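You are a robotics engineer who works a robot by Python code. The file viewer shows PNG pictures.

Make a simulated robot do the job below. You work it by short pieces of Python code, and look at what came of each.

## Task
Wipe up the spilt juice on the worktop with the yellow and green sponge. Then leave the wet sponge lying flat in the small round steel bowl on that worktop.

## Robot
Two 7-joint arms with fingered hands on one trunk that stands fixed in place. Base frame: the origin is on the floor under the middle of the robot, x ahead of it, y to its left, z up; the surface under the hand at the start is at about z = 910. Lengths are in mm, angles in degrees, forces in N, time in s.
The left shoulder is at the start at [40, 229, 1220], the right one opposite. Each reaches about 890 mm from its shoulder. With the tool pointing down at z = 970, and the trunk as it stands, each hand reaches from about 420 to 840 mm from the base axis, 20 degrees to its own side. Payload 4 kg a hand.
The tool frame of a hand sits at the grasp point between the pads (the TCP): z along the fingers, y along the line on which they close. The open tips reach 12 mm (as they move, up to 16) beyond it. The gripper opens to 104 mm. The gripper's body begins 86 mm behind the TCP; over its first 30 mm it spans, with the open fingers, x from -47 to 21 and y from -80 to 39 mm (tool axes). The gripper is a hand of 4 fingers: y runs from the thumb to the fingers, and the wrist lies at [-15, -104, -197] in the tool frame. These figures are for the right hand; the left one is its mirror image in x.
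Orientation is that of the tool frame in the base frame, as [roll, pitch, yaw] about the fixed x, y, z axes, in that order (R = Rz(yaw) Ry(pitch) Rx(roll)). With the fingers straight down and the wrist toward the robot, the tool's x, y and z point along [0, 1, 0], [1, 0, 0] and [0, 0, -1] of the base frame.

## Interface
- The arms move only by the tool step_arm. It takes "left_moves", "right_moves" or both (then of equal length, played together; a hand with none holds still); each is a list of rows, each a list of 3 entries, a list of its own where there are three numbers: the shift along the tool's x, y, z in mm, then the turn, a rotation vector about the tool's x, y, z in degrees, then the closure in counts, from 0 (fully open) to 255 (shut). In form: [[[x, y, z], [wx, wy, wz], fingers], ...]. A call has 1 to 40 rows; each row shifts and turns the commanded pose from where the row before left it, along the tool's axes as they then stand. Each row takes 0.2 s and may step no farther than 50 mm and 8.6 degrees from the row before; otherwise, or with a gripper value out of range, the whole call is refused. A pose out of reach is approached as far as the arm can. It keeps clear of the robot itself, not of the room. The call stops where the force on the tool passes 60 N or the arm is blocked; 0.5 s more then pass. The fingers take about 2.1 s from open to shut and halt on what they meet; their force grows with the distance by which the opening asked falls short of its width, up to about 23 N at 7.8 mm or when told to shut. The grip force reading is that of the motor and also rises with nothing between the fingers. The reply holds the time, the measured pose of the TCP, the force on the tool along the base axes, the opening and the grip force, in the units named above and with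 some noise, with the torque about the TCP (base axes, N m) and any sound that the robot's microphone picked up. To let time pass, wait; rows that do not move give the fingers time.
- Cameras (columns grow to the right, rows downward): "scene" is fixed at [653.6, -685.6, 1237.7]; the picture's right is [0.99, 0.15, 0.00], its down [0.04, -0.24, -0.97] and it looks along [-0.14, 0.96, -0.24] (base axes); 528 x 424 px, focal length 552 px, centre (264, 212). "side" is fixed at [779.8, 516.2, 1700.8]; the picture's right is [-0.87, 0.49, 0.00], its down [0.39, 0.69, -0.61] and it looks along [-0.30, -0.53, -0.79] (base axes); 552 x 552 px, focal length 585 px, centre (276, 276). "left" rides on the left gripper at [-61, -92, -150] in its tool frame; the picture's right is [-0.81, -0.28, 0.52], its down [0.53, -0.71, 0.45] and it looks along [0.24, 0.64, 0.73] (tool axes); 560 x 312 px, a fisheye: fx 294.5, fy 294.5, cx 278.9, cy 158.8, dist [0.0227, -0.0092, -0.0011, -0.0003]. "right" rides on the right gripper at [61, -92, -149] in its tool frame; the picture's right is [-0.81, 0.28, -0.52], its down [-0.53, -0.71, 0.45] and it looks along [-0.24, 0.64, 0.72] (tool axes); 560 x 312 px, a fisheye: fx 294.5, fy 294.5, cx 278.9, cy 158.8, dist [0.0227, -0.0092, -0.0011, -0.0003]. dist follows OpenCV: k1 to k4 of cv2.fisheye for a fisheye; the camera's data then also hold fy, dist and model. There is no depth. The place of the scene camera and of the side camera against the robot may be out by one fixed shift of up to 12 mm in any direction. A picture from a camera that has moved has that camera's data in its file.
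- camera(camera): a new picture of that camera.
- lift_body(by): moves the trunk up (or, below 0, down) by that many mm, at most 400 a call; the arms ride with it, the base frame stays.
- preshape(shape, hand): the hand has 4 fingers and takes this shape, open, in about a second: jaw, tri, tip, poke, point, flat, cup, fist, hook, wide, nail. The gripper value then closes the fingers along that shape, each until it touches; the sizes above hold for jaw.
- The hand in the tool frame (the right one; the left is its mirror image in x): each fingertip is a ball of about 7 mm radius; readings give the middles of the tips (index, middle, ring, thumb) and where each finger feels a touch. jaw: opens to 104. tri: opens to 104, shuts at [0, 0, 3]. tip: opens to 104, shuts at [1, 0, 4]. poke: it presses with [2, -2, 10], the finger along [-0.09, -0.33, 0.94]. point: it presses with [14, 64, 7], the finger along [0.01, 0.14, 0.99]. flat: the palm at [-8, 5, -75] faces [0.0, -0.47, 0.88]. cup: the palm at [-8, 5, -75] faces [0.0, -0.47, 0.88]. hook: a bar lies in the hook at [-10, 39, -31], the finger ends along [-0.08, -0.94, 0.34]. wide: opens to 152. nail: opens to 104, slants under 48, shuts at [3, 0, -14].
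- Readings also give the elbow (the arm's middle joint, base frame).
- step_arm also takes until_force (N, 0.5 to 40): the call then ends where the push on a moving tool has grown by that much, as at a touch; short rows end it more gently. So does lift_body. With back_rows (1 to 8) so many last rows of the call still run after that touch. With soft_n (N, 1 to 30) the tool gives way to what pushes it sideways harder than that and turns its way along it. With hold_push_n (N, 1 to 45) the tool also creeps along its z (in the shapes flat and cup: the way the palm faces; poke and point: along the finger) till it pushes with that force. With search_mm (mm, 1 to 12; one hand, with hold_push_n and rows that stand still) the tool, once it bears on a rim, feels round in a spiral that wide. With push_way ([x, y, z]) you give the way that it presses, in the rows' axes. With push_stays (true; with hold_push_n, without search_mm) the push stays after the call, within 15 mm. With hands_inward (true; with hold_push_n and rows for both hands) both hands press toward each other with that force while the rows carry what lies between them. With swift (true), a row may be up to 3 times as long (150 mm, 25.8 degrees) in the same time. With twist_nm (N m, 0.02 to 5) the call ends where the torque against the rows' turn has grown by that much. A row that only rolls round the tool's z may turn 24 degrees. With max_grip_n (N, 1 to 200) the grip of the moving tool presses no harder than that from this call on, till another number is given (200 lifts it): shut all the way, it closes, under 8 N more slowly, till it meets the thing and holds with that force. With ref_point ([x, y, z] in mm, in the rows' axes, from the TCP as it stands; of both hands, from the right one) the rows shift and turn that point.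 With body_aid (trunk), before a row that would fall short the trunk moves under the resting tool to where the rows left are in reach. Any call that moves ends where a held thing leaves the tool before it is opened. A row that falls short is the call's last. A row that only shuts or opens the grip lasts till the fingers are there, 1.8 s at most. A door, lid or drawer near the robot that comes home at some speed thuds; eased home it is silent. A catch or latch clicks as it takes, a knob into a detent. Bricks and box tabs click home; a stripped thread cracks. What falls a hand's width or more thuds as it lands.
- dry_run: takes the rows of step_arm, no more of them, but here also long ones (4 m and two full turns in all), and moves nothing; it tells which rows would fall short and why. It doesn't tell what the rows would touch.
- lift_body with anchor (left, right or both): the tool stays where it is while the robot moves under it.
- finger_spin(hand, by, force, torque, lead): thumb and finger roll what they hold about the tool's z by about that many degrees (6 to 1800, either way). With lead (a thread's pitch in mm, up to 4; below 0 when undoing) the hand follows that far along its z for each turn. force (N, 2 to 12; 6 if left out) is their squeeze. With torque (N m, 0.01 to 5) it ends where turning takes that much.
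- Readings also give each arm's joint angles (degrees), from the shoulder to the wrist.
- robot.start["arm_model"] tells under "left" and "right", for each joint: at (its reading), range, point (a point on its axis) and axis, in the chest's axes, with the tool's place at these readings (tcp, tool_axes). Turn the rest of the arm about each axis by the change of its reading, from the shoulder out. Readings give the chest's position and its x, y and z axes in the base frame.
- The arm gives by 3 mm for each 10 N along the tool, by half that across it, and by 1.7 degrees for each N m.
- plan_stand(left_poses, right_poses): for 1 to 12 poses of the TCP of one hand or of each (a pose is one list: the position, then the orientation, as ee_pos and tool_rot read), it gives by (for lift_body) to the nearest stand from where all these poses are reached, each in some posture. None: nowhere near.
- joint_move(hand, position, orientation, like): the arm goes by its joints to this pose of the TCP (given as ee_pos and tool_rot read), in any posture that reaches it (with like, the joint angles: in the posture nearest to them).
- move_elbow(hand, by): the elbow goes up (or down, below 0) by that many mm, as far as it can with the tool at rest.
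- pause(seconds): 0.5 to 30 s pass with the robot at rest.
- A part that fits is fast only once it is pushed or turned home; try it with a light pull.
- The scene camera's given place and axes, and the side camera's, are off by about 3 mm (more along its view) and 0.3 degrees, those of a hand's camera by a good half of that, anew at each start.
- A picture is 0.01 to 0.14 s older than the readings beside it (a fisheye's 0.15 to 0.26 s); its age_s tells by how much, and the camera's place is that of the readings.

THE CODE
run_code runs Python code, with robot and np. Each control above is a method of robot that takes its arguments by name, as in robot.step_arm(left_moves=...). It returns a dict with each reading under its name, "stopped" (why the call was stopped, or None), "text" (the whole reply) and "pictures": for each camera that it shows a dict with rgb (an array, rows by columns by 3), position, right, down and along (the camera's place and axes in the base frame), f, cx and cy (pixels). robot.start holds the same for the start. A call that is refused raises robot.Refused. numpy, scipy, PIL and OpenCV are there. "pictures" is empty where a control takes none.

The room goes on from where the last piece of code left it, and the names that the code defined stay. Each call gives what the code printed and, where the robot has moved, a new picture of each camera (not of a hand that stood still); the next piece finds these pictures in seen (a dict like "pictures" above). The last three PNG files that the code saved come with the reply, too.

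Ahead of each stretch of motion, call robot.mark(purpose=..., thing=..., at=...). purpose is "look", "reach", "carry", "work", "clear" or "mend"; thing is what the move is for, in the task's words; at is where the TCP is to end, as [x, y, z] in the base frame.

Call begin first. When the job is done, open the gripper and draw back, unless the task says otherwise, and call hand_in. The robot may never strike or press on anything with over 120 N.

Request:
begin()

```text
The code runs in /workdir/runs/start0.
t: 0.0
left_ee_pos: [497.7, 228.6, 1136.2]
left_tool_rot: [180.0, 0.0, 90.1]
left_contact_force: [0.1, 0.9, 0.4]
left_wrist_torque: [0.01, 0.0, 0.01]
left_grip_width: 103.5
left_grasp_force: 0.2
left_shape: jaw
left_fingertips: [[-5.6, 57.8, 3.2], [10.6, 59.3, 4.2], [27.4, 59.7, -0.1], [0.2, -58.8, 2.6]]
left_joint angles: [87.6, 58.2, -63.9, 125.8, -111.6, 94.3, -118.0]
left_elbow: [245.1, 507.6, 1223.4]
right_ee_pos: [599.5, -200.6, 1183.9]
right_tool_rot: [-180.0, 0.1, 90.0]
right_contact_force: [0.1, 0.8, -0.2]
right_wrist_torque: [0.0, 0.01, 0.0]
right_grip_width: 103.5
right_grasp_force: 0.0
right_shape: jaw
right_fingertips: [[5.2, 57.5, 3.4], [-11.4, 59.8, 4.2], [-28.4, 58.5, 0.2], [-0.4, -58.4, 1.7]]
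right_joint angles: [91.6, 42.7, -63.1, 100.9, -115.3, 95.3, -129.2]
right_elbow: [311.0, -439.6, 1241.5]
trunk travel left (down, up): [-425.0, 82.0]
chest position: [17.9, 0.0, 1219.6]
chest axes: [[0.9999, 0.0003, -0.0136], [-0.0003, 1.0, 0.0], [0.0136, 0.0, 0.9999]]
at 0 s; pictures: scene, right, left, side
```

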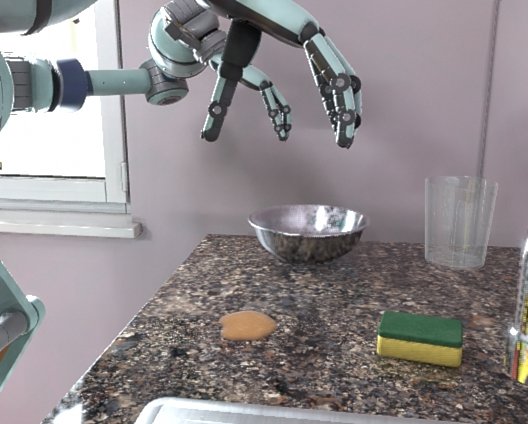

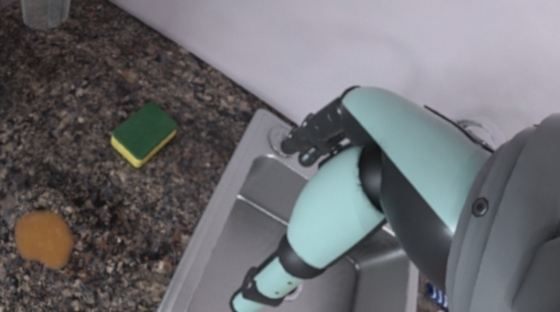

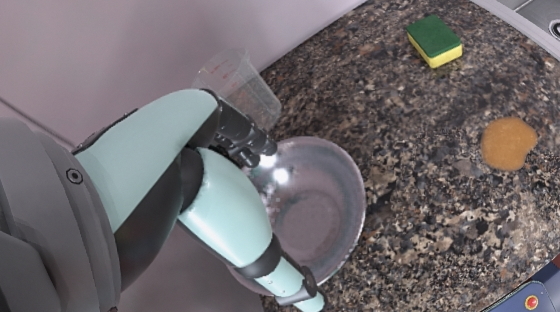

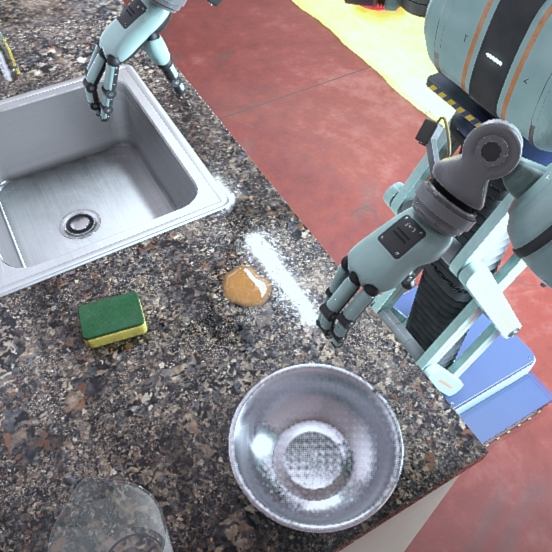

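```python
from PIL import Image
import cv2
print(robot.start.keys())
P=robot.start['pictures']
for k,v in P.items():
    print(k,{a:b for a,b in v.items() if a!='rgb'})
def save(im,name,box=None,s=3):
    I=Image.fromarray(im)
    if box: I=I.crop(box)
    I=I.resize((I.width*s,I.height*s),Image.BICUBIC); I.save(name)
save(P['side']['rgb'],'side.png',s=2)
save(P['scene']['rgb'],'scene.png',s=2)
print(robot.start['arm_model'])
```

```text
dict_keys(['stopped', 'text', 't', 'left_ee_pos', 'left_tool_rot', 'left_contact_force', 'left_wrist_torque', 'left_grip_width', 'left_grasp_force', 'left_shape', 'left_fingertips', 'left_joint angles', 'left_elbow', 'right_ee_pos', 'right_tool_rot', 'right_contact_force', 'right_wrist_torque', 'right_grip_width', 'right_grasp_force', 'right_shape', 'right_fingertips', 'right_joint angles', 'right_elbow', 'trunk travel left (down, up)', 'chest position', 'chest axes', 'pictures', 'arm_model'])
scene {'position': array([ 653.6, -685.6, 1237.7]), 'right': array([0.9889, 0.1484, 0.    ]), 'down': array([ 0.0354, -0.2362, -0.9711]), 'along': array([-0.1441,  0.9603, -0.2388]), 'f': 552.1, 'cx': 264.0, 'cy': 212.0, 'age_s': 0.039}
right {'position': array([ 506.8, -140.2, 1332.6]), 'right': array([ 0.2747, -0.8089,  0.5199]), 'down': array([-0.7139, -0.5337, -0.4533]), 'along': array([ 0.6441, -0.2466, -0.7241]), 'f': 294.5, 'cx': 278.9, 'cy': 158.8, 'fy': 294.5, 'dist': array([ 0.0227, -0.0092, -0.0011, -0.0003]), 'model': 'fisheye', 'age_s': 0.206}
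left {'position': array([ 405.3,  166.5, 1286.4]), 'right': array([-0.2746, -0.8088, -0.5199]), 'down': array([-0.7139,  0.5336, -0.4532]), 'along': array([ 0.6441,  0.2468, -0.7241]), 'f': 294.5, 'cx': 278.9, 'cy': 158.8, 'fy': 294.5, 'dist': array([ 0.0227, -0.0092, -0.0011, -0.0003]), 'model': 'fisheye', 'age_s': 0.238}
side {'position': array([ 779.8,  516.2, 1700.8]), 'right': array([-0.871 ,  0.4914,  0.    ]), 'down': array([ 0.3892,  0.6898, -0.6105]), 'along': array([-0.3   , -0.5317, -0.792 ]), 'f': 584.7, 'cx': 276.0, 'cy': 276.0, 'age_s': 0.026}
{'left': {'at': [87.6, 58.24, -63.88, 125.82, -111.6, 94.28, -118.01], 'range': [[-66.0, 170.0], [-23.0, 147.0], [-147.0, 147.0], [2.0, 144.0], [-164.0, 164.0], [-115.0, 115.0], [-172.0, 172.0]], 'point': [[23.4, 157.9, 0.7], [23.4, 228.9, 0.7], [77.7, 316.8, -0.8], [228.2, 507.4, 8.3], [287.4, 431.1, 50.5], [356.3, 242.1, 125.2], [390.5, 242.3, 82.2]], 'axis': [[0.0, -1.0, 0.0], [0.0282, 0.0, 0.9996], [-0.5261, -0.8503, 0.0148], [0.3489, -0.2317, -0.9081], [-0.3209, 0.8808, -0.3481], [0.6902, 0.4692, 0.5509], [-0.6227, -0.0025, 0.7824]], 'slides': [False, False, False, False, False, False, False], 'tcp': [465.9, 227.7, -69.2], 'tool_axes': [[-0.0012, 1.0, 0.0022], [0.9996, 0.0011, 0.0265], [0.0265, 0.0022, -0.9996]]}, 'right': {'at': [91.58, 42.71, -63.11, 100.93, -115.28, 95.25, -129.25], 'range': [[-66.0, 170.0], [-23.0, 147.0], [-147.0, 147.0], [2.0, 144.0], [-164.0, 164.0], [-115.0, 115.0], [-172.0, 172.0]], 'point': [[23.4, -157.9, 0.7], [23.4, -228.9, 0.7], [99.3, -299.0, 3.8], [294.1, -442.6, 25.6], [363.4, -381.2, 76.0], [456.9, -215.5, 175.2], [491.2, -215.6, 132.2]], 'axis': [[0.0, -1.0, 0.0], [0.0413, 0.0, -0.9991], [0.7342, -0.6782, 0.0303], [-0.3433, -0.3324, 0.8784], [0.4358, 0.7721, 0.4625], [-0.6056,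 0.6317, -0.4839], [0.6231, -0.0018, -0.7821]], 'slides': [False, False, False, False, False, False, False], 'tcp': [566.7, -201.0, -19.2], 'tool_axes': [[0.0002, 1.0, -0.0021], [0.9996, -0.0001, 0.0269], [0.0269, -0.0021, -0.9996]]}}
at 0 s; pictures: side.png, scene.png
```

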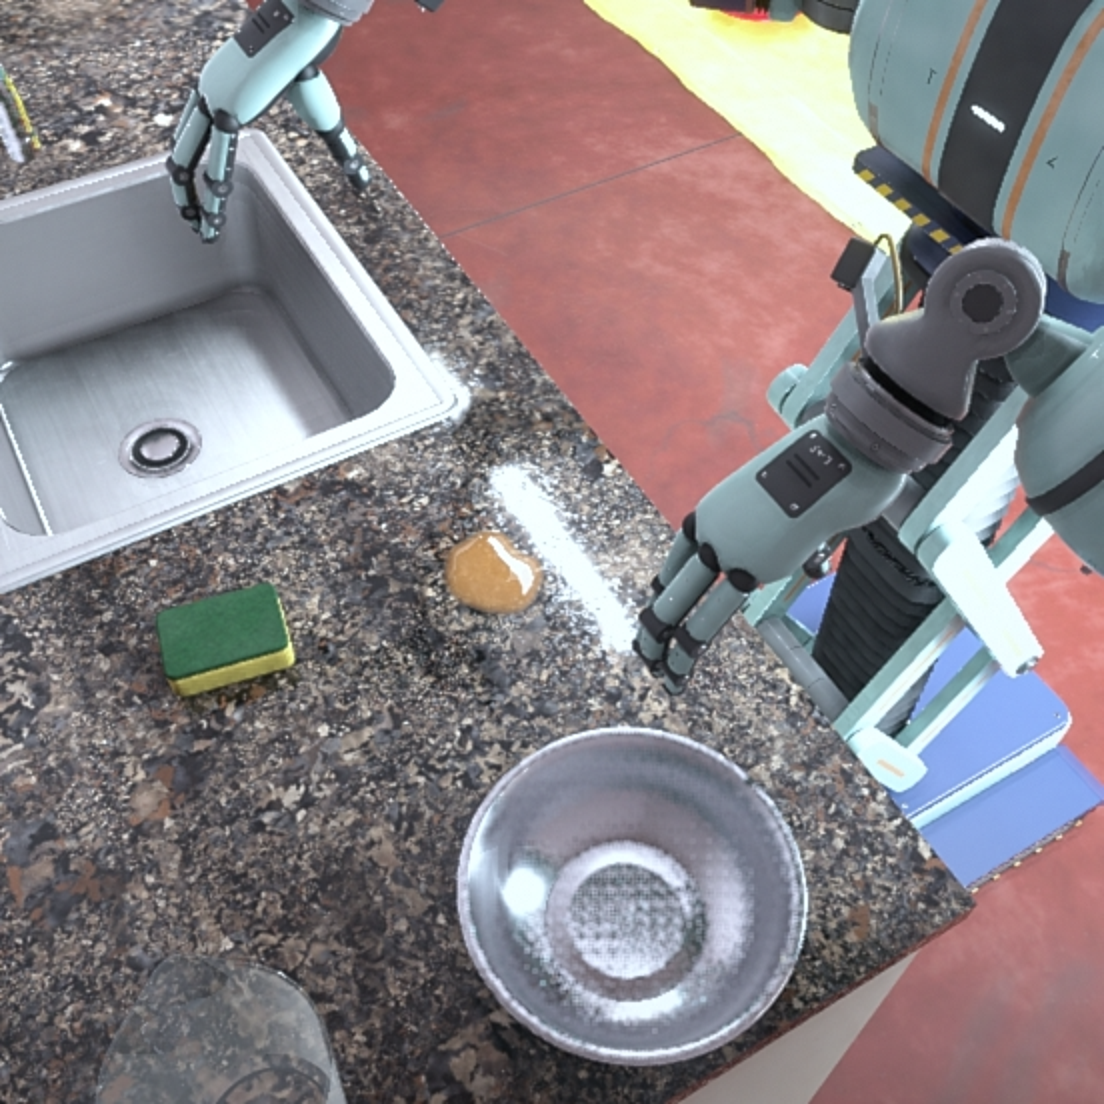

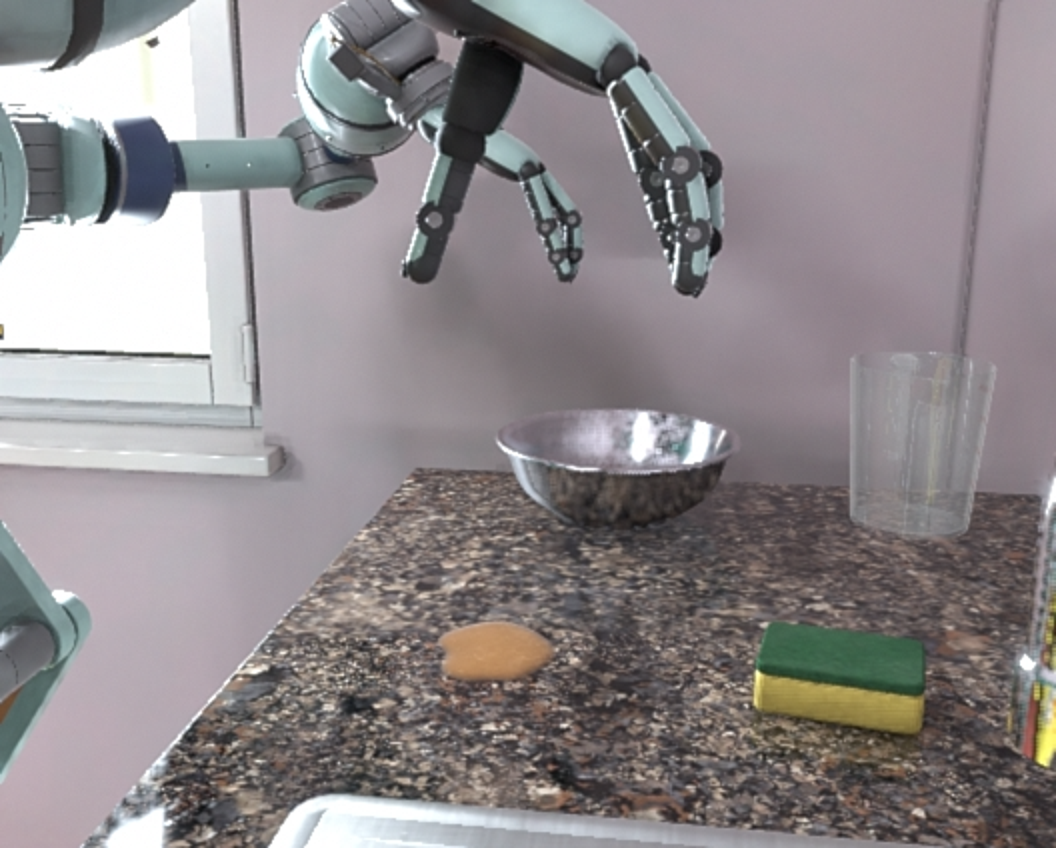

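```python
from PIL import ImageDraw
def zoom(im,box,s=8,step=10):
    I=Image.fromarray(im).crop(box); I=I.resize((I.width*s,I.height*s),Image.BICUBIC)
    d=ImageDraw.Draw(I)
    for x in range((box[0]//step+1)*step,box[2],step):
        X=(x-box[0]+0.5)*s; d.line([X,0,X,8],fill='white'); d.text((X+2,8),str(x),fill='white')
    for y in range((box[1]//step+1)*step,box[3],step):
        Y=(y-box[1]+0.5)*s; d.line([0,Y,8,Y],fill='white'); d.text((10,Y-5),str(y),fill='white')
    return I
def mont(ims,name,cols=2):
    w=max(i.width for i in ims);h=max(i.height for i in ims)
    rows=(len(ims)+cols-1)//cols
    M=Image.new('RGB',(w*cols,h*rows))
    for k,i in enumerate(ims): M.paste(i,((k%cols)*w,(k//cols)*h))
    M.save(name)
mont([zoom(P['side']['rgb'],(65,280,165,360),7),zoom(P['scene']['rgb'],(370,295,470,375),7),zoom(P['left']['rgb'],(385,0,485,80),7),zoom(P['right']['rgb'],(95,95,195,175),7)],'m.png')
def ray(c,u,v):
    x=(u-c['cx'])/c['f']; y=(v-c['cy'])/c.get('fy',c['f'])
    if c.get('model')=='fisheye':
        td=np.hypot(x,y); th=td; k=c['dist']
        for _ in range(20):
            th=td/(1+k[0]*th**2+k[1]*th**4+k[2]*th**6+k[3]*th**8)
        s=np.sin(th)/max(td,1e-9)
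        d=x*s*c['right']+y*s*c['down']+np.cos(th)*c['along']
    else: d=x*c['right']+y*c['down']+c['along']
    return np.array(c['position']),d/np.linalg.norm(d)
def proj(c,p):
    d=np.array(p,float)-c['position']; x,y,z=d@c['right'],d@c['down'],d@c['along']
    if c.get('model')=='fisheye':
        r=np.hypot(x,y); th=np.arctan2(r,z);k=c['dist']
        td=th*(1+k[0]*th**2+k[1]*th**4+k[2]*th**6+k[3]*th**8)
        return np.array([c['cx']+c['f']*td*x/r,c['cy']+c['f']*td*y/r])
    return np.array([c['cx']+c['f']*x/z,c['cy']+c['f']*y/z])
def onz(c,u,v,z):
    o,d=ray(c,u,v); return o+d*(z-o[2])/d[2]
def tri(rs):
    A=np.zeros((3,3));b=np.zeros(3)
    for o,d in rs:
        M=np.eye(3)-np.outer(d,d);A+=M;b+=M@o
    p=np.linalg.solve(A,b)
    return p,[round(float(np.linalg.norm((np.eye(3)-np.outer(d,d))@(p-o))),1) for o,d in rs]
np.set_printoptions(precision=1,suppress=True)
for k,uv in dict(side=(247,287),scene=(248,326),left=(508,144),right=(44,239)).items():
    print(k,onz(P[k],*uv,910))
print(tri([ray(P[k],*uv) for k,uv in dict(side=(247,287),scene=(248,326),left=(508,144),right=(44,239)).items()]))
```

```text
side [534.3 -18.3 910. ]
scene [530.2  -8.9 910. ]
left [537.7 -12.9 910. ]
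right [537.5 -19.8 910. ]
(array([535.3, -16.4, 911.9]), [0.6, 4.1, 4.6, 4.3])
at 0 s; pictures: m.png
```

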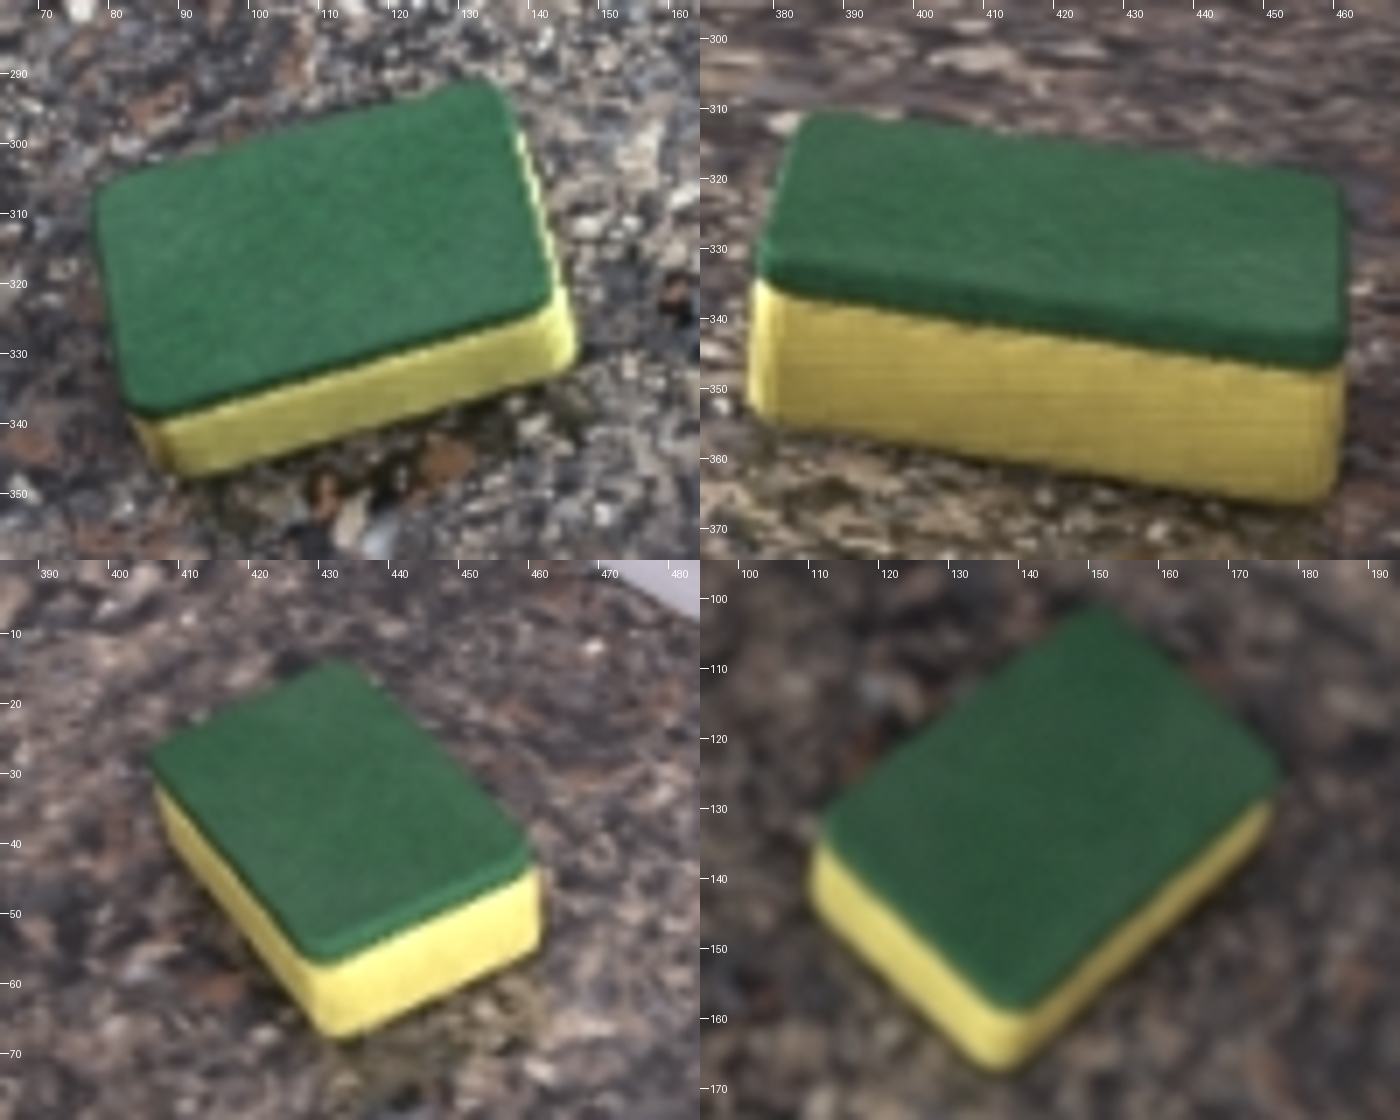

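```python
C={'n+':dict(side=(144,321),scene=(383.5,310),left=(429,55.5),right=(109.5,132)),
'f+':dict(side=(82,339),scene=(461.5,319.5),left=(404.5,26),right=(151,99)),
'f-':dict(side=(77,305.5),scene=(462.5,342.5),left=(433,12),right=(179,123)),
'n-':dict(side=(135.5,290),scene=(377,331),left=(462,39.5),right=(138.5,158))}
for n,o in C.items():
    print(n,tri([ray(P[k],*uv) for k,uv in o.items()]),'hands',tri([ray(P[k],*o[k]) for k in('left','right')]),'fixed',tri([ray(P[k],*o[k]) for k in('side','scene')]))
    print('   ',[(k,onz(P[k],*uv,940)[:2]) for k,uv in o.items()])
def ortho(c,z,x0,x1,y0,y1,s=2):
    xs=np.arange(x1,x0,-1/s); ys=np.arange(y1,y0,-1/s)
    X,Y=np.meshgrid(xs,ys,indexing='ij')
    d=np.stack([X,Y,np.full_like(X,z)],-1)-c['position']
    x,y,zz=d@c['right'],d@c['down'],d@c['along']
    if c.get('model')=='fisheye':
        r=np.hypot(x,y); th=np.arctan2(r,zz);k=c['dist']
        td=th*(1+k[0]*th**2+k[1]*th**4+k[2]*th**6+k[3]*th**8)
        U=c['cx']+c['f']*td*x/r;V=c['cy']+c['f']*td*y/r
    else: U=c['cx']+c['f']*x/zz;V=c['cy']+c['f']*y/zz
    I=Image.fromarray(cv2.remap(c['rgb'],U.astype('f4'),V.astype('f4'),cv2.INTER_CUBIC))
    d=ImageDraw.Draw(I)
    st=50 if s<3 else 20
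    for xx in range(int(np.ceil(x0/st))*st,int(x1),st):
        r=(x1-xx)*s; d.line([0,r,10,r],fill='cyan'); d.text((12,r-5),str(xx),fill='cyan')
        for yy in range(int(np.ceil(y0/st))*st,int(y1),st):
            q=(y1-yy)*s; d.line([q-2,r,q+2,r],fill='cyan'); d.line([q,r-2,q,r+2],fill='cyan')
    for yy in range(int(np.ceil(y0/st))*st,int(y1),st):
        q=(y1-yy)*s; d.line([q,0,q,10],fill='cyan'); d.text((q+2,10),str(yy),fill='cyan')
    return I
mont([ortho(P[k],910,380,900,-250,400,1.1) for k in P],'o.png')
```

```text
n+ (array([712.1, -12.1, 946.8]), [2.2, 4.5, 4.1, 2.5]) hands (array([717.3, -11.9, 941.4]), [2.0, 2.0]) fixed (array([710.7, -13.4, 946.7]), [3.2, 3.2])
    [('side', array([713.2, -18.4])), ('scene', array([708.8,   2.6])), ('left', array([721. , -12.5])), ('right', array([715.9, -12.4]))]
f+ (array([804.7, -27.7, 947. ]), [2.5, 3.8, 2.3, 1.9]) hands (array([809.2, -28. , 943. ]), [0.9, 0.9]) fixed (array([803.9, -28.1, 947.1]), [3.1, 3.1])
    [('side', array([807.2, -34.1])), ('scene', array([804.3, -12.5])), ('left', array([814. , -29.7])), ('right', array([810.5, -27.6]))]
f- (array([793.9, -89.8, 947.8]), [1.5, 3.8, 3.6, 2.3]) hands (array([800.5, -90.6, 942.5]), [1.1, 1.1]) fixed (array([792.3, -91.4, 947.3]), [2.3, 2.3])
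    [('side', array([794.7, -97.9])), ('scene', array([793.3, -76.8])), ('left', array([805. , -92.6])), ('right', array([801. , -90.8]))]
n- (array([701.8, -73.6, 947.6]), [2.5, 5.5, 2.7, 1.4]) hands (array([704.9, -73.3, 945.7]), [0.6, 0.6]) fixed (array([700.1, -75.7, 946.6]), [3.7, 3.7])
    [('side', array([703. , -81.1])), ('scene', array([697.4, -61.3])), ('left', array([710.7, -77.3])), ('right', array([707.1, -72.6]))]
at 0 s; pictures: o.png
```

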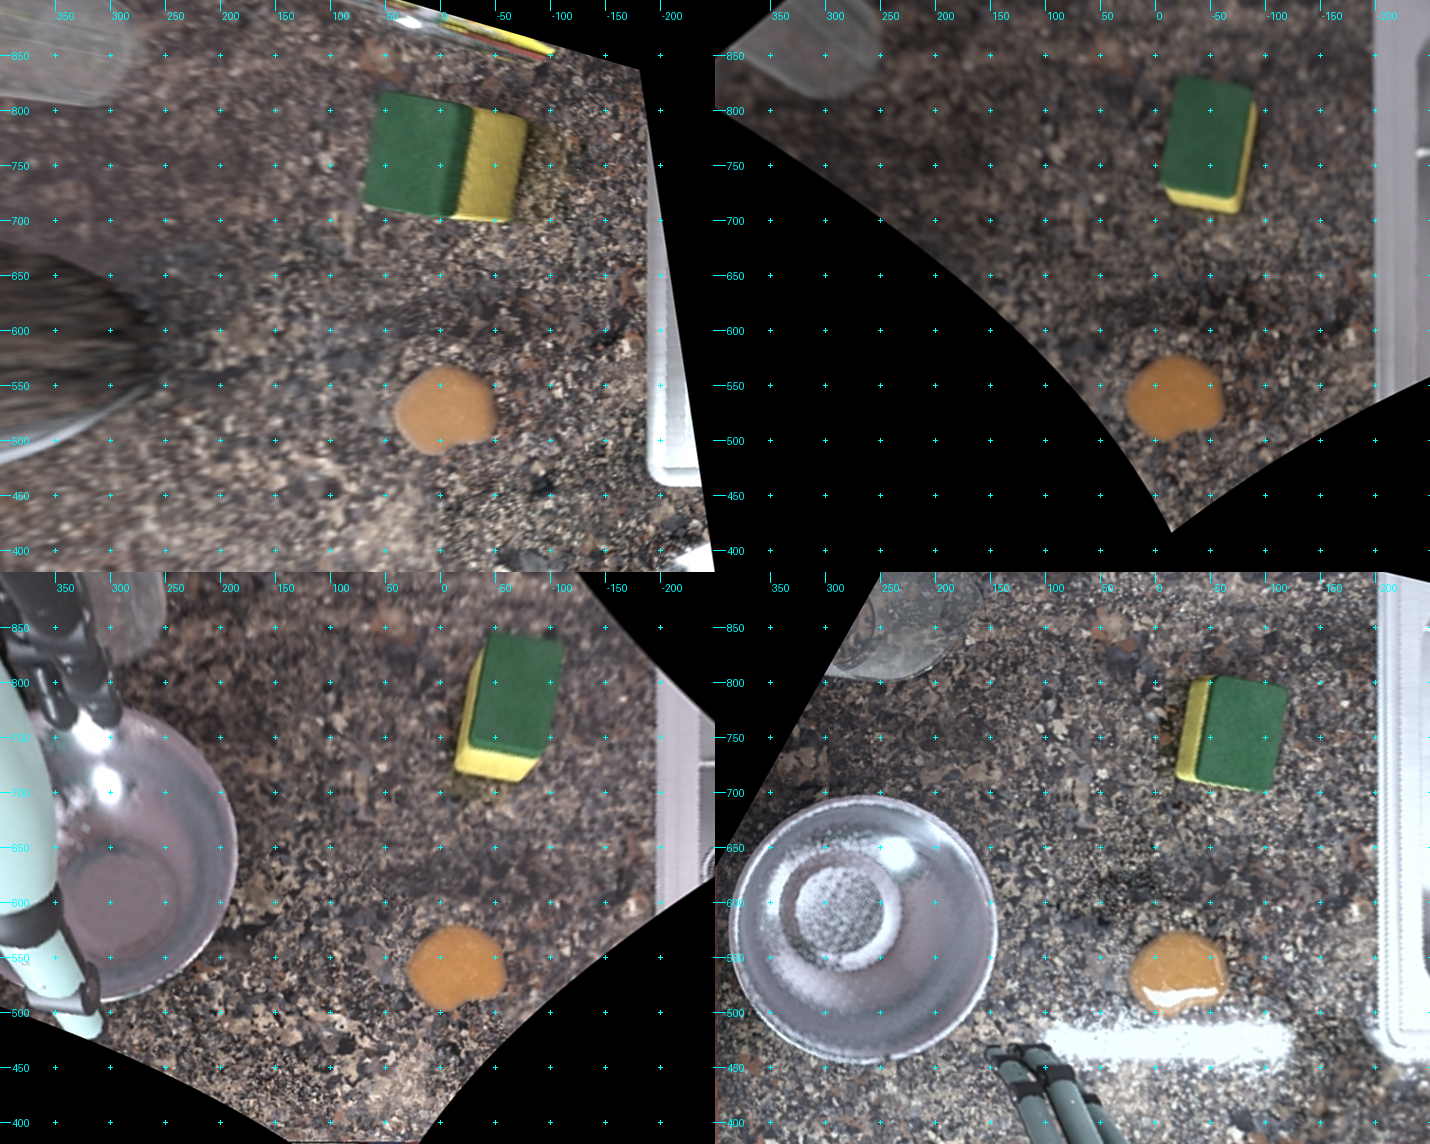

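```python
from scipy.spatial.transform import Rotation as Rot
from scipy.optimize import least_squares
# bowl rim
rs=[(457/2,885/2),(807/2,905/2),(625/2,726/2),(640/2,1064/2),(510/2,772/2),(750/2,775/2),(755/2,1017/2),(515/2,1018/2)]
rc=[(496/2,438/2),(740/2,440/2),(620/2,408/2),(620/2,474/2)]
rl=[(366,205),(315,137),(352,160),(350,262)]
def res(p):
    out=[]
    for k,L in (('side',rs),('scene',rc),('left',rl)):
        a=np.linspace(0,2*np.pi,1440); 
        pts=np.array([proj(P[k],[p[0]+p[3]*np.cos(t),p[1]+p[3]*np.sin(t),p[2]]) for t in a])
        for uv in L: out.append(np.min(np.linalg.norm(pts-np.array(uv),axis=1)))
    return out
s=least_squares(res,[595,285,980,108],diff_step=1e-3); print(s.x,s.fun)
mont([zoom(P['scene']['rgb'],(240,190,380,280),5),zoom(P['side']['rgb'],(220,355,410,540),4)],'m.png')
def Rg(yawdeg,tilt):
    # closing axis horizontal at heading yawdeg, lean about tool y
    return Rot.from_euler('xyz',[180,0,yawdeg],degrees=True)*Rot.from_euler('y',tilt,degrees=True)
def pose(p,R): return list(map(float,p))+list(map(float,R.as_euler('xyz',degrees=True)))
for t in (0,10,15,20,25):
    R=Rg(170,-t); w=np.array([752,-50,935])+R.apply([-15,-104,-197])
    print(t,R.apply([0,0,1])*100,w,np.linalg.norm(w-[41,-229,1220]))
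    try: print(robot.plan_stand(right_poses=[pose([752,-50,935],R)])['text'])
    except Exception as e: print(e)
for t in (25,30,35,40):
    R=Rg(-10,t); w=np.array([752,-50,935])+R.apply([15,-104,-197])
    print('L',t,R.apply([0,0,1])*100,w,np.linalg.norm(w-[41,229,1220]))
    try: print(robot.plan_stand(left_poses=[pose([752,-50,935],R)])['text'])
    except Exception as e: print(e)
```

```text
[593.5 290.  984.9 110.2] [0.9 0.2 0.5 0.2 0.3 0.1 1.4 1.3 2.3 1.6 1.4 1.  1.9 0.8 1.2 0.9]
0 [   0.    0. -100.] [ 748.7 -155.  1132. ] 716.9892709788072
by: None
10 [ 17.1  -3.  -98.5] [ 714.8 -149.  1131.6] 684.2592951141634
by: None
15 [ 25.5  -4.5 -96.6] [ 698.  -146.1 1129.2] 668.4086182640672
by: None
20 [ 33.7  -5.9 -94. ] [ 681.5 -143.2 1125.2] 653.1029192105752
by: None
25 [ 41.6  -7.3 -90.6] [ 665.3 -140.3 1119.9] 638.501954863835
by: None
L 25 [ 41.6  -7.3 -90.6] [ 701.5   64.5 1119.9] 687.9544174747607
by: None
L 30 [ 49.2  -8.7 -86.6] [ 685.8   67.3 1113.1] 673.3596593857144
by: None
L 35 [ 56.5 -10.  -81.9] [ 670.9   69.9 1105. ] 659.7667958784692
by: None
L 40 [ 63.3 -11.2 -76.6] [ 656.7   72.4 1095.6] 647.3454830978006
by: None
at 0 s; pictures: scene, side, m.png
```

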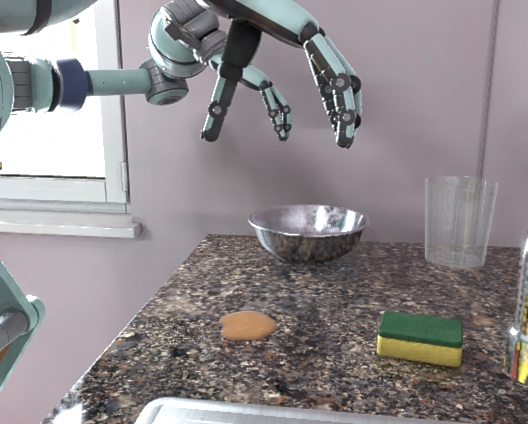

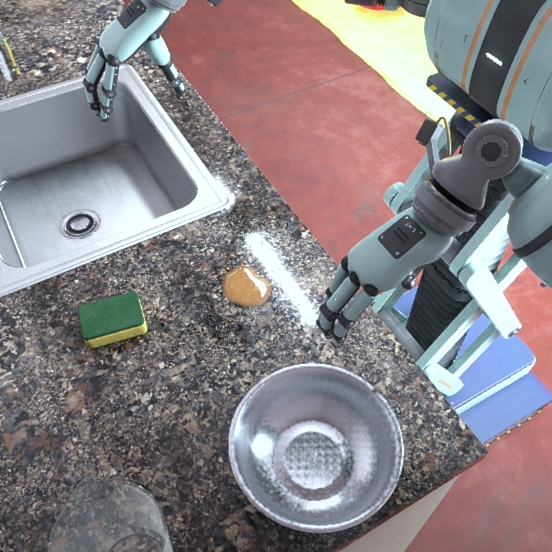

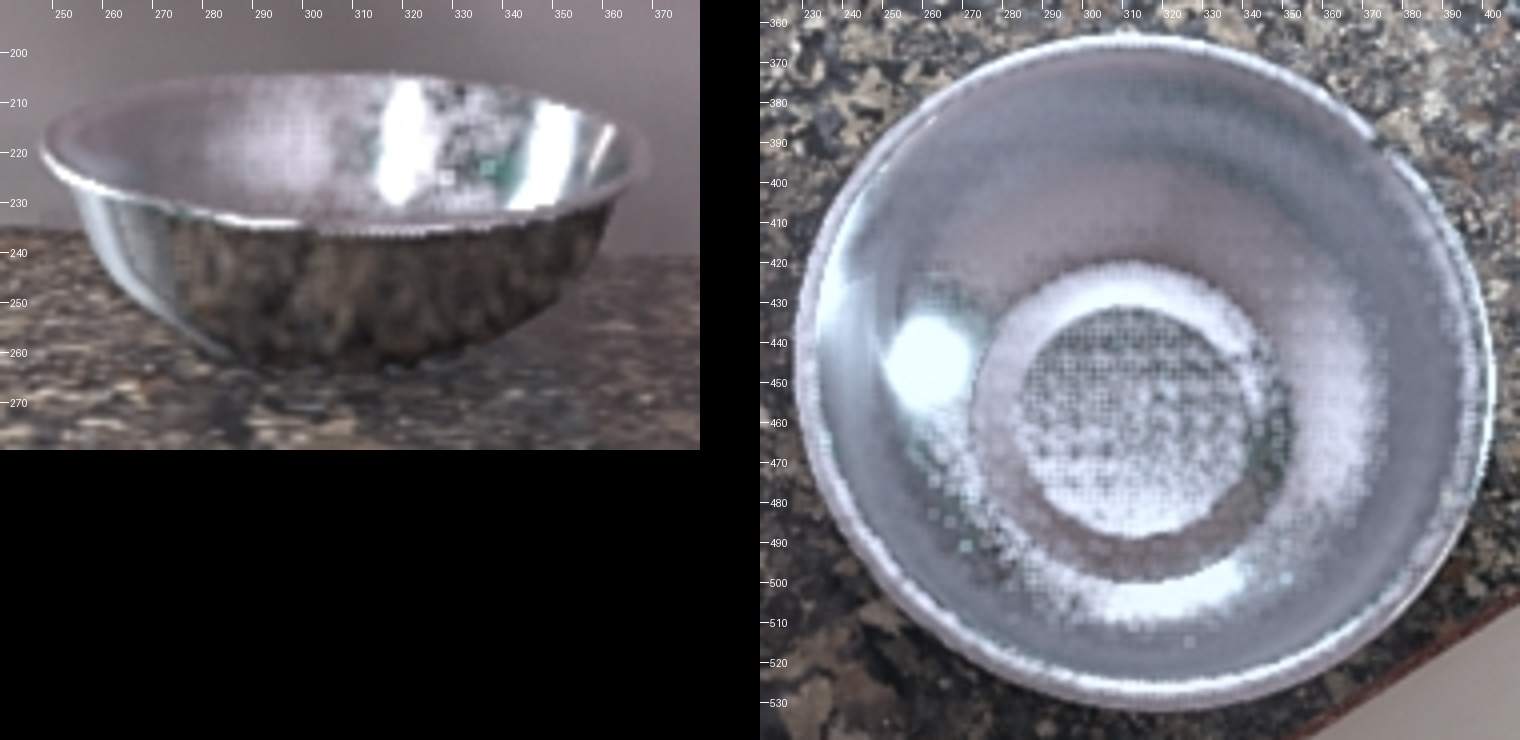

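```python
from scipy.spatial.transform import Slerp
S=robot.start
def cur(h,r=None):
    r=r or S
    return np.array(r[h+'_ee_pos'],float),Rot.from_euler('xyz',r[h+'_tool_rot'],degrees=True)
def rows_from(p0,R0,poses):
    rows=[];p=np.array(p0,float);R=R0
    for q,Q,g in poses:
        d=R.inv().apply(np.array(q,float)-p); w=(R.inv()*Q).as_rotvec(degrees=True)
        rows.append([d.tolist(),w.tolist(),int(g)]); p=np.array(q,float);R=Q
    return rows
def line(p0,R0,p1,R1,n,g):
    sl=Slerp([0,1],Rot.concatenate([R0,R1]))
    return [(np.array(p0)+(np.array(p1)-np.array(p0))*k/n,sl(k/n),g) for k in range(1,n+1)]
p0,R0=cur('right')
print(robot.plan_stand(right_poses=[pose(p0,R0)])['text'])
for yaw,t in ((80,0),(170,15),(170,20),(170,25),(170,30),(170,35),(170,40)):
    R=Rg(yaw,-t)
    ps=line(p0,R0,[752,-50,1000],R,12,0)+line([752,-50,1000],R,[752,-50,935],R,3,0)
    print(yaw,t,robot.dry_run(right_moves=rows_from(p0,R0,ps))['text'])
    print(robot.plan_stand(right_poses=[pose([752,-50,935],R)])['text'])
```

```text
by: 0.0
80 0 every row is in reach
right fingertips at the last pose, as now bent (base frame): [[808.0, -55.0, 933.0], [806.0, -72.0, 932.0], [803.0, -89.0, 936.0], [692.0, -41.0, 934.0]]
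by: None
170 15 right hand would fall short: row 7, 8, 9, 10, 11, 12 (row 7: joint 7 at its end (1 is at the shoulder); short by 24.0 mm and 7.0 degrees; the last pose is in reach with the trunk moved by -50.0 mm; with body_aid the robot looks for a place from which the rows are in reach)
right fingertips at the last pose, as now bent (base frame): [[755.0, 7.0, 932.0], [772.0, 5.0, 935.0], [787.0, 3.0, 943.0], [740.0, -109.0, 934.0]]
by: None
170 20 right hand would fall short: row 7, 8, 9, 10, 11, 12 (row 7: joint 7 at its end (1 is at the shoulder); short by 18.0 mm and 5.0 degrees; another posture of the arm reaches the last pose; with body_aid the robot looks for a place from which the rows are in reach)
right fingertips at the last pose, as now bent (base frame): [[756.0, 7.0, 931.0], [772.0, 5.0, 936.0], [786.0, 3.0, 945.0], [741.0, -109.0, 934.0]]
by: None
170 25 right hand would fall short: row 7, 8, 9, 10, 11, 12 (row 7: joint 7 at its end (1 is at the shoulder); short by 7.0 mm and 2.0 degrees; another posture of the arm reaches the last pose; with body_aid the robot looks for a place from which the rows are in reach)
right fingertips at the last pose, as now bent (base frame): [[756.0, 7.0, 931.0], [772.0, 5.0, 937.0], [785.0, 3.0, 948.0], [740.0, -109.0, 934.0]]
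by: None
170 30 right hand would fall short: row 8, 9, 10, 11, 12 (row 8: joint 7 at its end (1 is at the shoulder); short by 19.0 mm and 6.0 degrees; another posture of the arm reaches the last pose; with body_aid the robot looks for a place from which the rows are in reach)
right fingertips at the last pose, as now bent (base frame): [[757.0, 7.0, 930.0], [772.0, 5.0, 938.0], [784.0, 3.0, 950.0], [741.0, -109.0, 934.0]]
by: -100.0
170 35 right hand would fall short: row 9, 10, 11, 12 (row 9: joint 7 at its end (1 is at the shoulder); short by 24.0 mm and 7.0 degrees; another posture of the arm reaches the last pose; with body_aid the robot looks for a place from which the rows are in reach)
right fingertips at the last pose, as now bent (base frame): [[757.0, 7.0, 930.0], [772.0, 5.0, 939.0], [783.0, 3.0, 952.0], [741.0, -109.0, 934.0]]
by: -100.0
170 40 right hand would fall short: row 11, 12 (row 11: joint 3, 7 at its end (1 is at the shoulder); short by 24.0 mm and 7.0 degrees; another posture of the arm reaches the last pose; with body_aid the robot looks for a place from which the rows are in reach)
right fingertips at the last pose, as now bent (base frame): [[758.0, 7.0, 930.0], [771.0, 5.0, 940.0], [781.0, 4.0, 954.0], [741.0, -109.0, 934.0]]
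by: -100.0
at 0 s; pictures: scene, side
```

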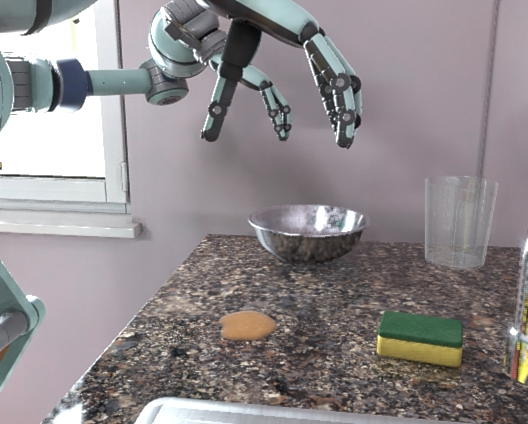

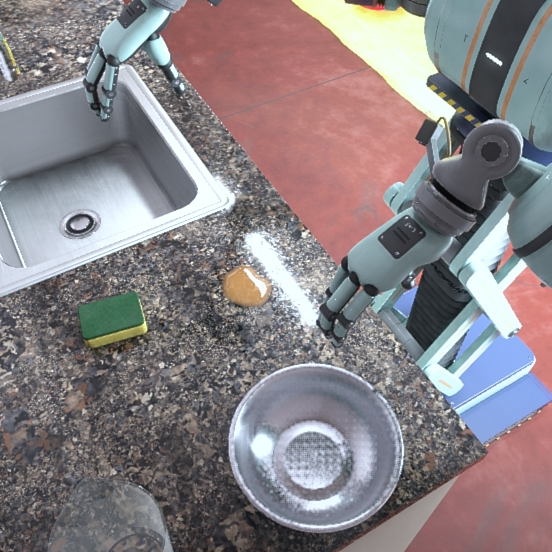

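```python
AM=robot.start['arm_model']
def chest(r): return np.array(r['chest position']),np.array(r['chest axes']).T
def fk(h,q,r=None,dz=0):
    m=AM[h]; cp,cR=chest(r or S)
    T=np.eye(4); pts=[]
    for i in range(7):
        a=np.array(m['axis'][i]);a/=np.linalg.norm(a);pt=np.array(m['point'][i])
        Ri=Rot.from_rotvec(a*np.radians(q[i]-m['at'][i])).as_matrix()
        Ti=np.eye(4);Ti[:3,:3]=Ri;Ti[:3,3]=pt-Ri@pt
        pts.append(cR@(T[:3,:3]@pt+T[:3,3])+cp+[0,0,dz]); T=T@Ti
    p=cR@(T[:3,:3]@np.array(m['tcp'])+T[:3,3])+cp+[0,0,dz]
    R=cR@T[:3,:3]@np.array(m['tool_axes']).T
    return p,Rot.from_matrix(R),pts
for h in('left','right'):
    p,R,pts=fk(h,S[h+'_joint angles']); print(p,R.as_euler('xyz',degrees=True),pts[3],pts[5],pts[1])
def ik(h,p,R,q0,dz=0,w=0.02,r=None):
    lo,hi=np.array(AM[h]['range']).T
    def f(q):
        a,b,_=fk(h,q,r,dz)
        return np.r_[a-p,(b*R.inv()).as_rotvec(degrees=True)*3,w*(q-q0)]
    s=least_squares(f,np.clip(q0,lo+1.1,hi-1.1),bounds=(lo+1,hi-1))
    return s.x,np.linalg.norm(s.fun[:3]),np.linalg.norm(s.fun[3:6])/3
qr=np.array(S['right_joint angles']);ql=np.array(S['left_joint angles'])
for h,q0,L in (('right',qr,((80,0),(170,15),(170,20),(170,25),(170,30))),('left',ql,((80,0),(-10,30),(-10,35),(-10,40)))):
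  for yaw,t in L:
    R=Rg(yaw,-t if h=='right' else t)
    q,e,er=ik(h,np.array([752,-50,935]),R,q0)
    print(h,yaw,t,q,round(e,1),round(er,1),fk(h,q)[2][3])
```

```text
[ 482.8  227.7 1143.9] [179.3  -0.1  90.1] [ 246.2  507.3 1224.8] [ 375.9  242.  1339.9] [  41.2  228.9 1220. ]
[ 584.4 -201.  1192.9] [179.2   0.1  89.9] [ 312.5 -442.5 1241.3] [ 477.3 -215.4 1388.8] [  41.4 -228.9 1220. ]
right 80 0 [  77.6    3.1  -78.4   42.  -136.    64.5 -124.6] 0.0 0.0 [ 380.2 -217.4 1151.9]
right 170 15 [  94.2    4.8 -146.    36.2 -163.   -39.1 -105.2] 5.8 9.6 [ 387.  -240.6 1219.9]
right 170 20 [  96.7    5.9 -146.    43.1 -163.   -31.6 -108.9] 4.2 7.7 [ 386.4 -247.  1235.1]
right 170 25 [  98.6    6.5 -146.    48.7 -163.   -24.7 -112.3] 3.0 5.7 [ 385.4 -250.9 1246.8]
right 170 30 [ 100.1    6.8 -146.    53.3 -163.   -18.3 -115.3] 1.8 3.5 [ 384.5 -252.7 1255.6]
left 80 0 [  80.2  -15.9  -76.    12.6 -122.7   49.4 -155.8] 0.7 0.2 [ 360.9  106.  1172.3]
left -10 30 [  89.8   -6.5 -146.    25.5 -163.   -41.2 -122. ] 6.1 4.6 [ 381.5  173.4 1193.4]
left -10 35 [  90.9   -6.2 -146.    28.7 -163.   -37.3 -124.9] 1.9 1.6 [ 382.2  175.2 1200.1]
left -10 40 [  92.6   -4.  -143.2   35.8 -163.   -30.2 -130.4] 0.1 0.0 [ 384.4  187.2 1211.3]
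at 0 s; pictures: none, as the robot has not moved
```

```python
def Rl(yaw,lean=0,pitch=0):
    return Rot.from_euler('xyz',[180,0,yaw],degrees=True)*Rot.from_euler('y',lean,degrees=True)*Rot.from_euler('x',pitch,degrees=True)
pl,RL=cur('left')
for lean,pitch in ((0,0),(-7,0),(-7,-3),(-7,-5),(-10,-5)):
    R=Rl(80,lean,pitch); g=np.array([756,-56,934])
    ps=line(pl,RL,g+[-5,0,60],R,10,0)+line(g+[-5,0,60],R,g,R,3,0)
    print(lean,pitch,R.apply([0,0,100]),robot.dry_run(left_moves=rows_from(pl,RL,ps))['text'])
    q,e,er=ik('left',g-[15,1,-8],R,ql); print('   ',q,e)
# bowl profile from the silhouette in the scene camera
sil=[(254.5,229),(257,237),(262,245),(270,253),(280,260),(288,263),(363,229),(360,239),(354,248),(345,255),(333,260),(322,263)]
for uv in sil:
    o,d=ray(P['scene'],*uv)
    ts=np.linspace(850,1150,601); pts=o+ts[:,None]*d; r=np.hypot(pts[:,0]-591,pts[:,1]-290)
    print(uv,[(round(r[i]),round(pts[i,2])) for i in (np.argmin(r)-100,np.argmin(r)-50,np.argmin(r))])
for z in (912,918): print(z,[onz(P['side'],*uv,z) for uv in((283,460),(343,460),(312,431),(312,489),(272,460),(353,460))])
```

```text
0 0 [   0.   -0. -100.] left hand would fall short: row 12, 13 (row 12: the arm is stretched; short by 8.0 mm and 0.0 degrees; the last pose is in reach with the trunk moved by -50.0 mm; with body_aid the robot looks for a place from which the rows are in reach)
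left fingertips at the last pose, as now bent (base frame): [[810.0, -72.0, 932.0], [814.0, -56.0, 931.0], [817.0, -39.0, 935.0], [695.0, -46.0, 933.0]]
    [  79.6   -9.9  -78.8   27.4 -125.6   54.4 -146.5] 0.07219437668729001
-7 0 [ -2.1 -12.  -99.3] left hand would fall short: row 13 (row 13: the arm is stretched; short by 6.0 mm and 0.0 degrees; the last pose is in reach with the trunk moved by -50.0 mm; with body_aid the robot looks for a place from which the rows are in reach)
left fingertips at the last pose, as now bent (base frame): [[810.0, -73.0, 933.0], [813.0, -56.0, 930.0], [817.0, -39.0, 932.0], [695.0, -46.0, 933.0]]
    [  78.1   -5.9  -75.8   32.  -122.6   52.4 -146.2] 0.05447761658330883
-7 -3 [  3.  -12.9 -99.1] every row is in reach
left fingertips at the last pose, as now bent (base frame): [[810.0, -72.0, 935.0], [814.0, -56.0, 932.0], [817.0, -39.0, 934.0], [696.0, -47.0, 930.0]]
    [  77.2   -2.6  -77.6   39.2 -126.6   51.3 -140. ] 0.03767773512608409
-7 -5 [  6.5 -13.5 -98.9] every row is in reach
left fingertips at the last pose, as now bent (base frame): [[810.0, -72.0, 937.0], [814.0, -56.0, 935.0], [818.0, -39.0, 937.0], [696.0, -47.0, 928.0]]
    [  76.6   -0.9  -78.5   42.9 -129.4   50.4 -136.3] 0.03181653256776377
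-10 -5 [  5.6 -18.5 -98.1] every row is in reach
left fingertips at the last pose, as now bent (base frame): [[810.0, -72.0, 938.0], [814.0, -55.0, 934.0], [817.0, -38.0, 935.0], [696.0, -47.0, 928.0]]
    [  75.9    0.3  -77.2   43.8 -128.    49.1 -136.5] 0.03072905915658381
(254.5, 229) [(111, 980), (103, 973), (100, 967)]
(257, 237) [(107, 965), (99, 958), (96, 951)]
(262, 245) [(99, 950), (90, 943), (87, 936)]
(270, 253) [(86, 935), (76, 927), (72, 920)]
(280, 260) [(71, 922), (58, 914), (53, 906)]
(288, 263) [(61, 916), (45, 908), (38, 900)]
(363, 229) [(108, 984), (100, 978), (97, 971)]
(360, 239) [(104, 966), (95, 959), (92, 952)]
(354, 248) [(95, 949), (85, 941), (82, 934)]
(345, 255) [(82, 935), (70, 927), (66, 919)]
(333, 260) [(65, 924), (51, 916), (45, 908)]
(322, 263) [(53, 918), (34, 910), (25, 901)]
912 [array([629.2, 268.7, 912. ]), array([557.5, 309.2, 912. ]), array([572.7, 252.7, 912. ]), array([615.1, 321.7, 912. ]), array([642.3, 261.3, 912. ]), array([545.6, 315.9, 912. ])]
918 [array([630.3, 270.6, 918. ]), array([559.2, 310.7, 918. ]), array([574.3, 254.7, 918. ]), array([616.3, 323.2, 918. ]), array([643.3, 263.3, 918. ]), array([547.4, 317.4, 918. ])]
at 0 s; pictures: scene, side
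```

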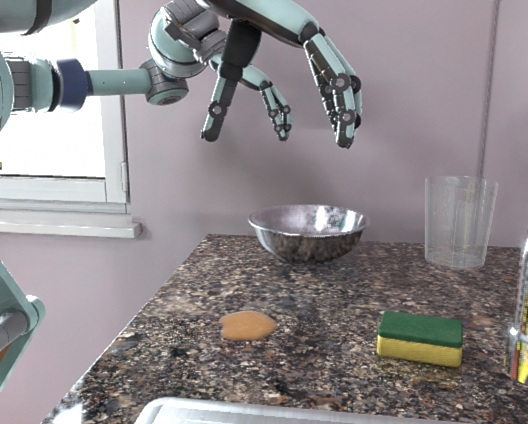

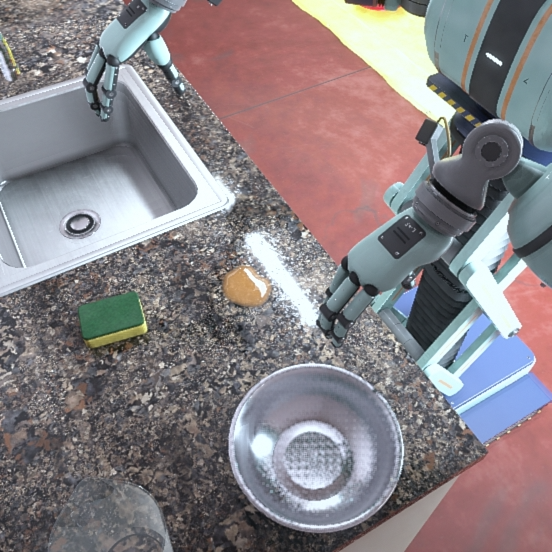

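```python
def ease(p0,R0,p1,R1,n,g0,g1=None,via=None):
    sl=Slerp([0,1],Rot.concatenate([R0,R1])); out=[]
    p0=np.array(p0,float);p1=np.array(p1,float)
    for k in range(1,n+1):
        u=k/n; s=0.35*u+0.65*(3*u*u-2*u**3)
        p=p0+(p1-p0)*s if via is None else (1-s)**2*p0+2*s*(1-s)*np.array(via,float)+s*s*p1
        out.append((p,sl(min(s,1)),g0 if g1 is None else round(g0+(g1-g0)*min(1,1.3*u))))
    return out
RG=Rl(80,-7,-3)
pre=np.array([756,-54,988.])
ps=ease(pl,RL,pre,RG,13,0,50,via=[700,10,1100])
rows=rows_from(pl,RL,ps)
print(max(np.linalg.norm(r[0]) for r in rows),robot.dry_run(left_moves=rows)['text'])
robot.mark(purpose='reach',thing='yellow and green sponge',at=pre.tolist())
r=robot.preshape(shape='wide',hand='left'); print(r['left_grip_width'],r['left_fingertips'])
r=robot.step_arm(left_moves=rows); print(r['text'])
cp,cR=pre.copy(),RG
```

```text
45.62747711548817 every row is in reach
left fingertips at the last pose, as now bent (base frame): [[810.0, -70.0, 989.0], [814.0, -54.0, 986.0], [818.0, -37.0, 988.0], [696.0, -45.0, 984.0]]
149.9 [[-6.0, 82.4, -13.3], [11.1, 79.6, -11.4], [27.8, 79.7, -13.2], [0.0, -82.9, -13.3]]
t: 4.1
left_ee_pos: [755.7, -56.3, 988.1]
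left_tool_rot: [177.5, 6.4, 80.0]
left_contact_force: [0.4, 0.5, 0.3]
left_wrist_torque: [-0.01, 0.01, 0.01]
left_grip_width: 123.3
left_grasp_force: 0.2
left_shape: wide
left_fingertips: [[-5.8, 67.2, -2.5], [12.0, 68.3, -2.7], [26.9, 67.6, -4.9], [0.1, -67.8, -3.8]]
left_joint angles: [81.4, -1.3, -75.8, 42.7, -125.5, 56.8, -140.1]
left_elbow: [384.7, 193.0, 1174.7]
right_ee_pos: [599.2, -200.7, 1183.9]
right_tool_rot: [-179.9, 0.2, 90.0]
right_contact_force: [0.1, 0.0, -0.6]
right_wrist_torque: [-0.01, 0.02, 0.01]
right_grip_width: 103.5
right_grasp_force: 0.1
right_shape: jaw
right_fingertips: [[5.2, 57.5, 3.4], [-11.4, 59.8, 4.2], [-28.4, 58.5, 0.2], [-0.4, -58.4, 1.7]]
right_joint angles: [91.5, 42.8, -63.1, 101.1, -115.3, 95.2, -129.2]
right_elbow: [311.0, -439.6, 1241.5]
left joints allow a turn about the tool's z of: [10.0, -20.0]
trunk travel left (down, up): [-425.0, 82.0]
chest position: [18.1, 0.0, 1219.6]
chest axes: [[0.9999, 0.0002, -0.0138], [-0.0002, 1.0, 0.0], [0.0138, 0.0, 0.9999]]
at 4 s; pictures: scene, left, side
```

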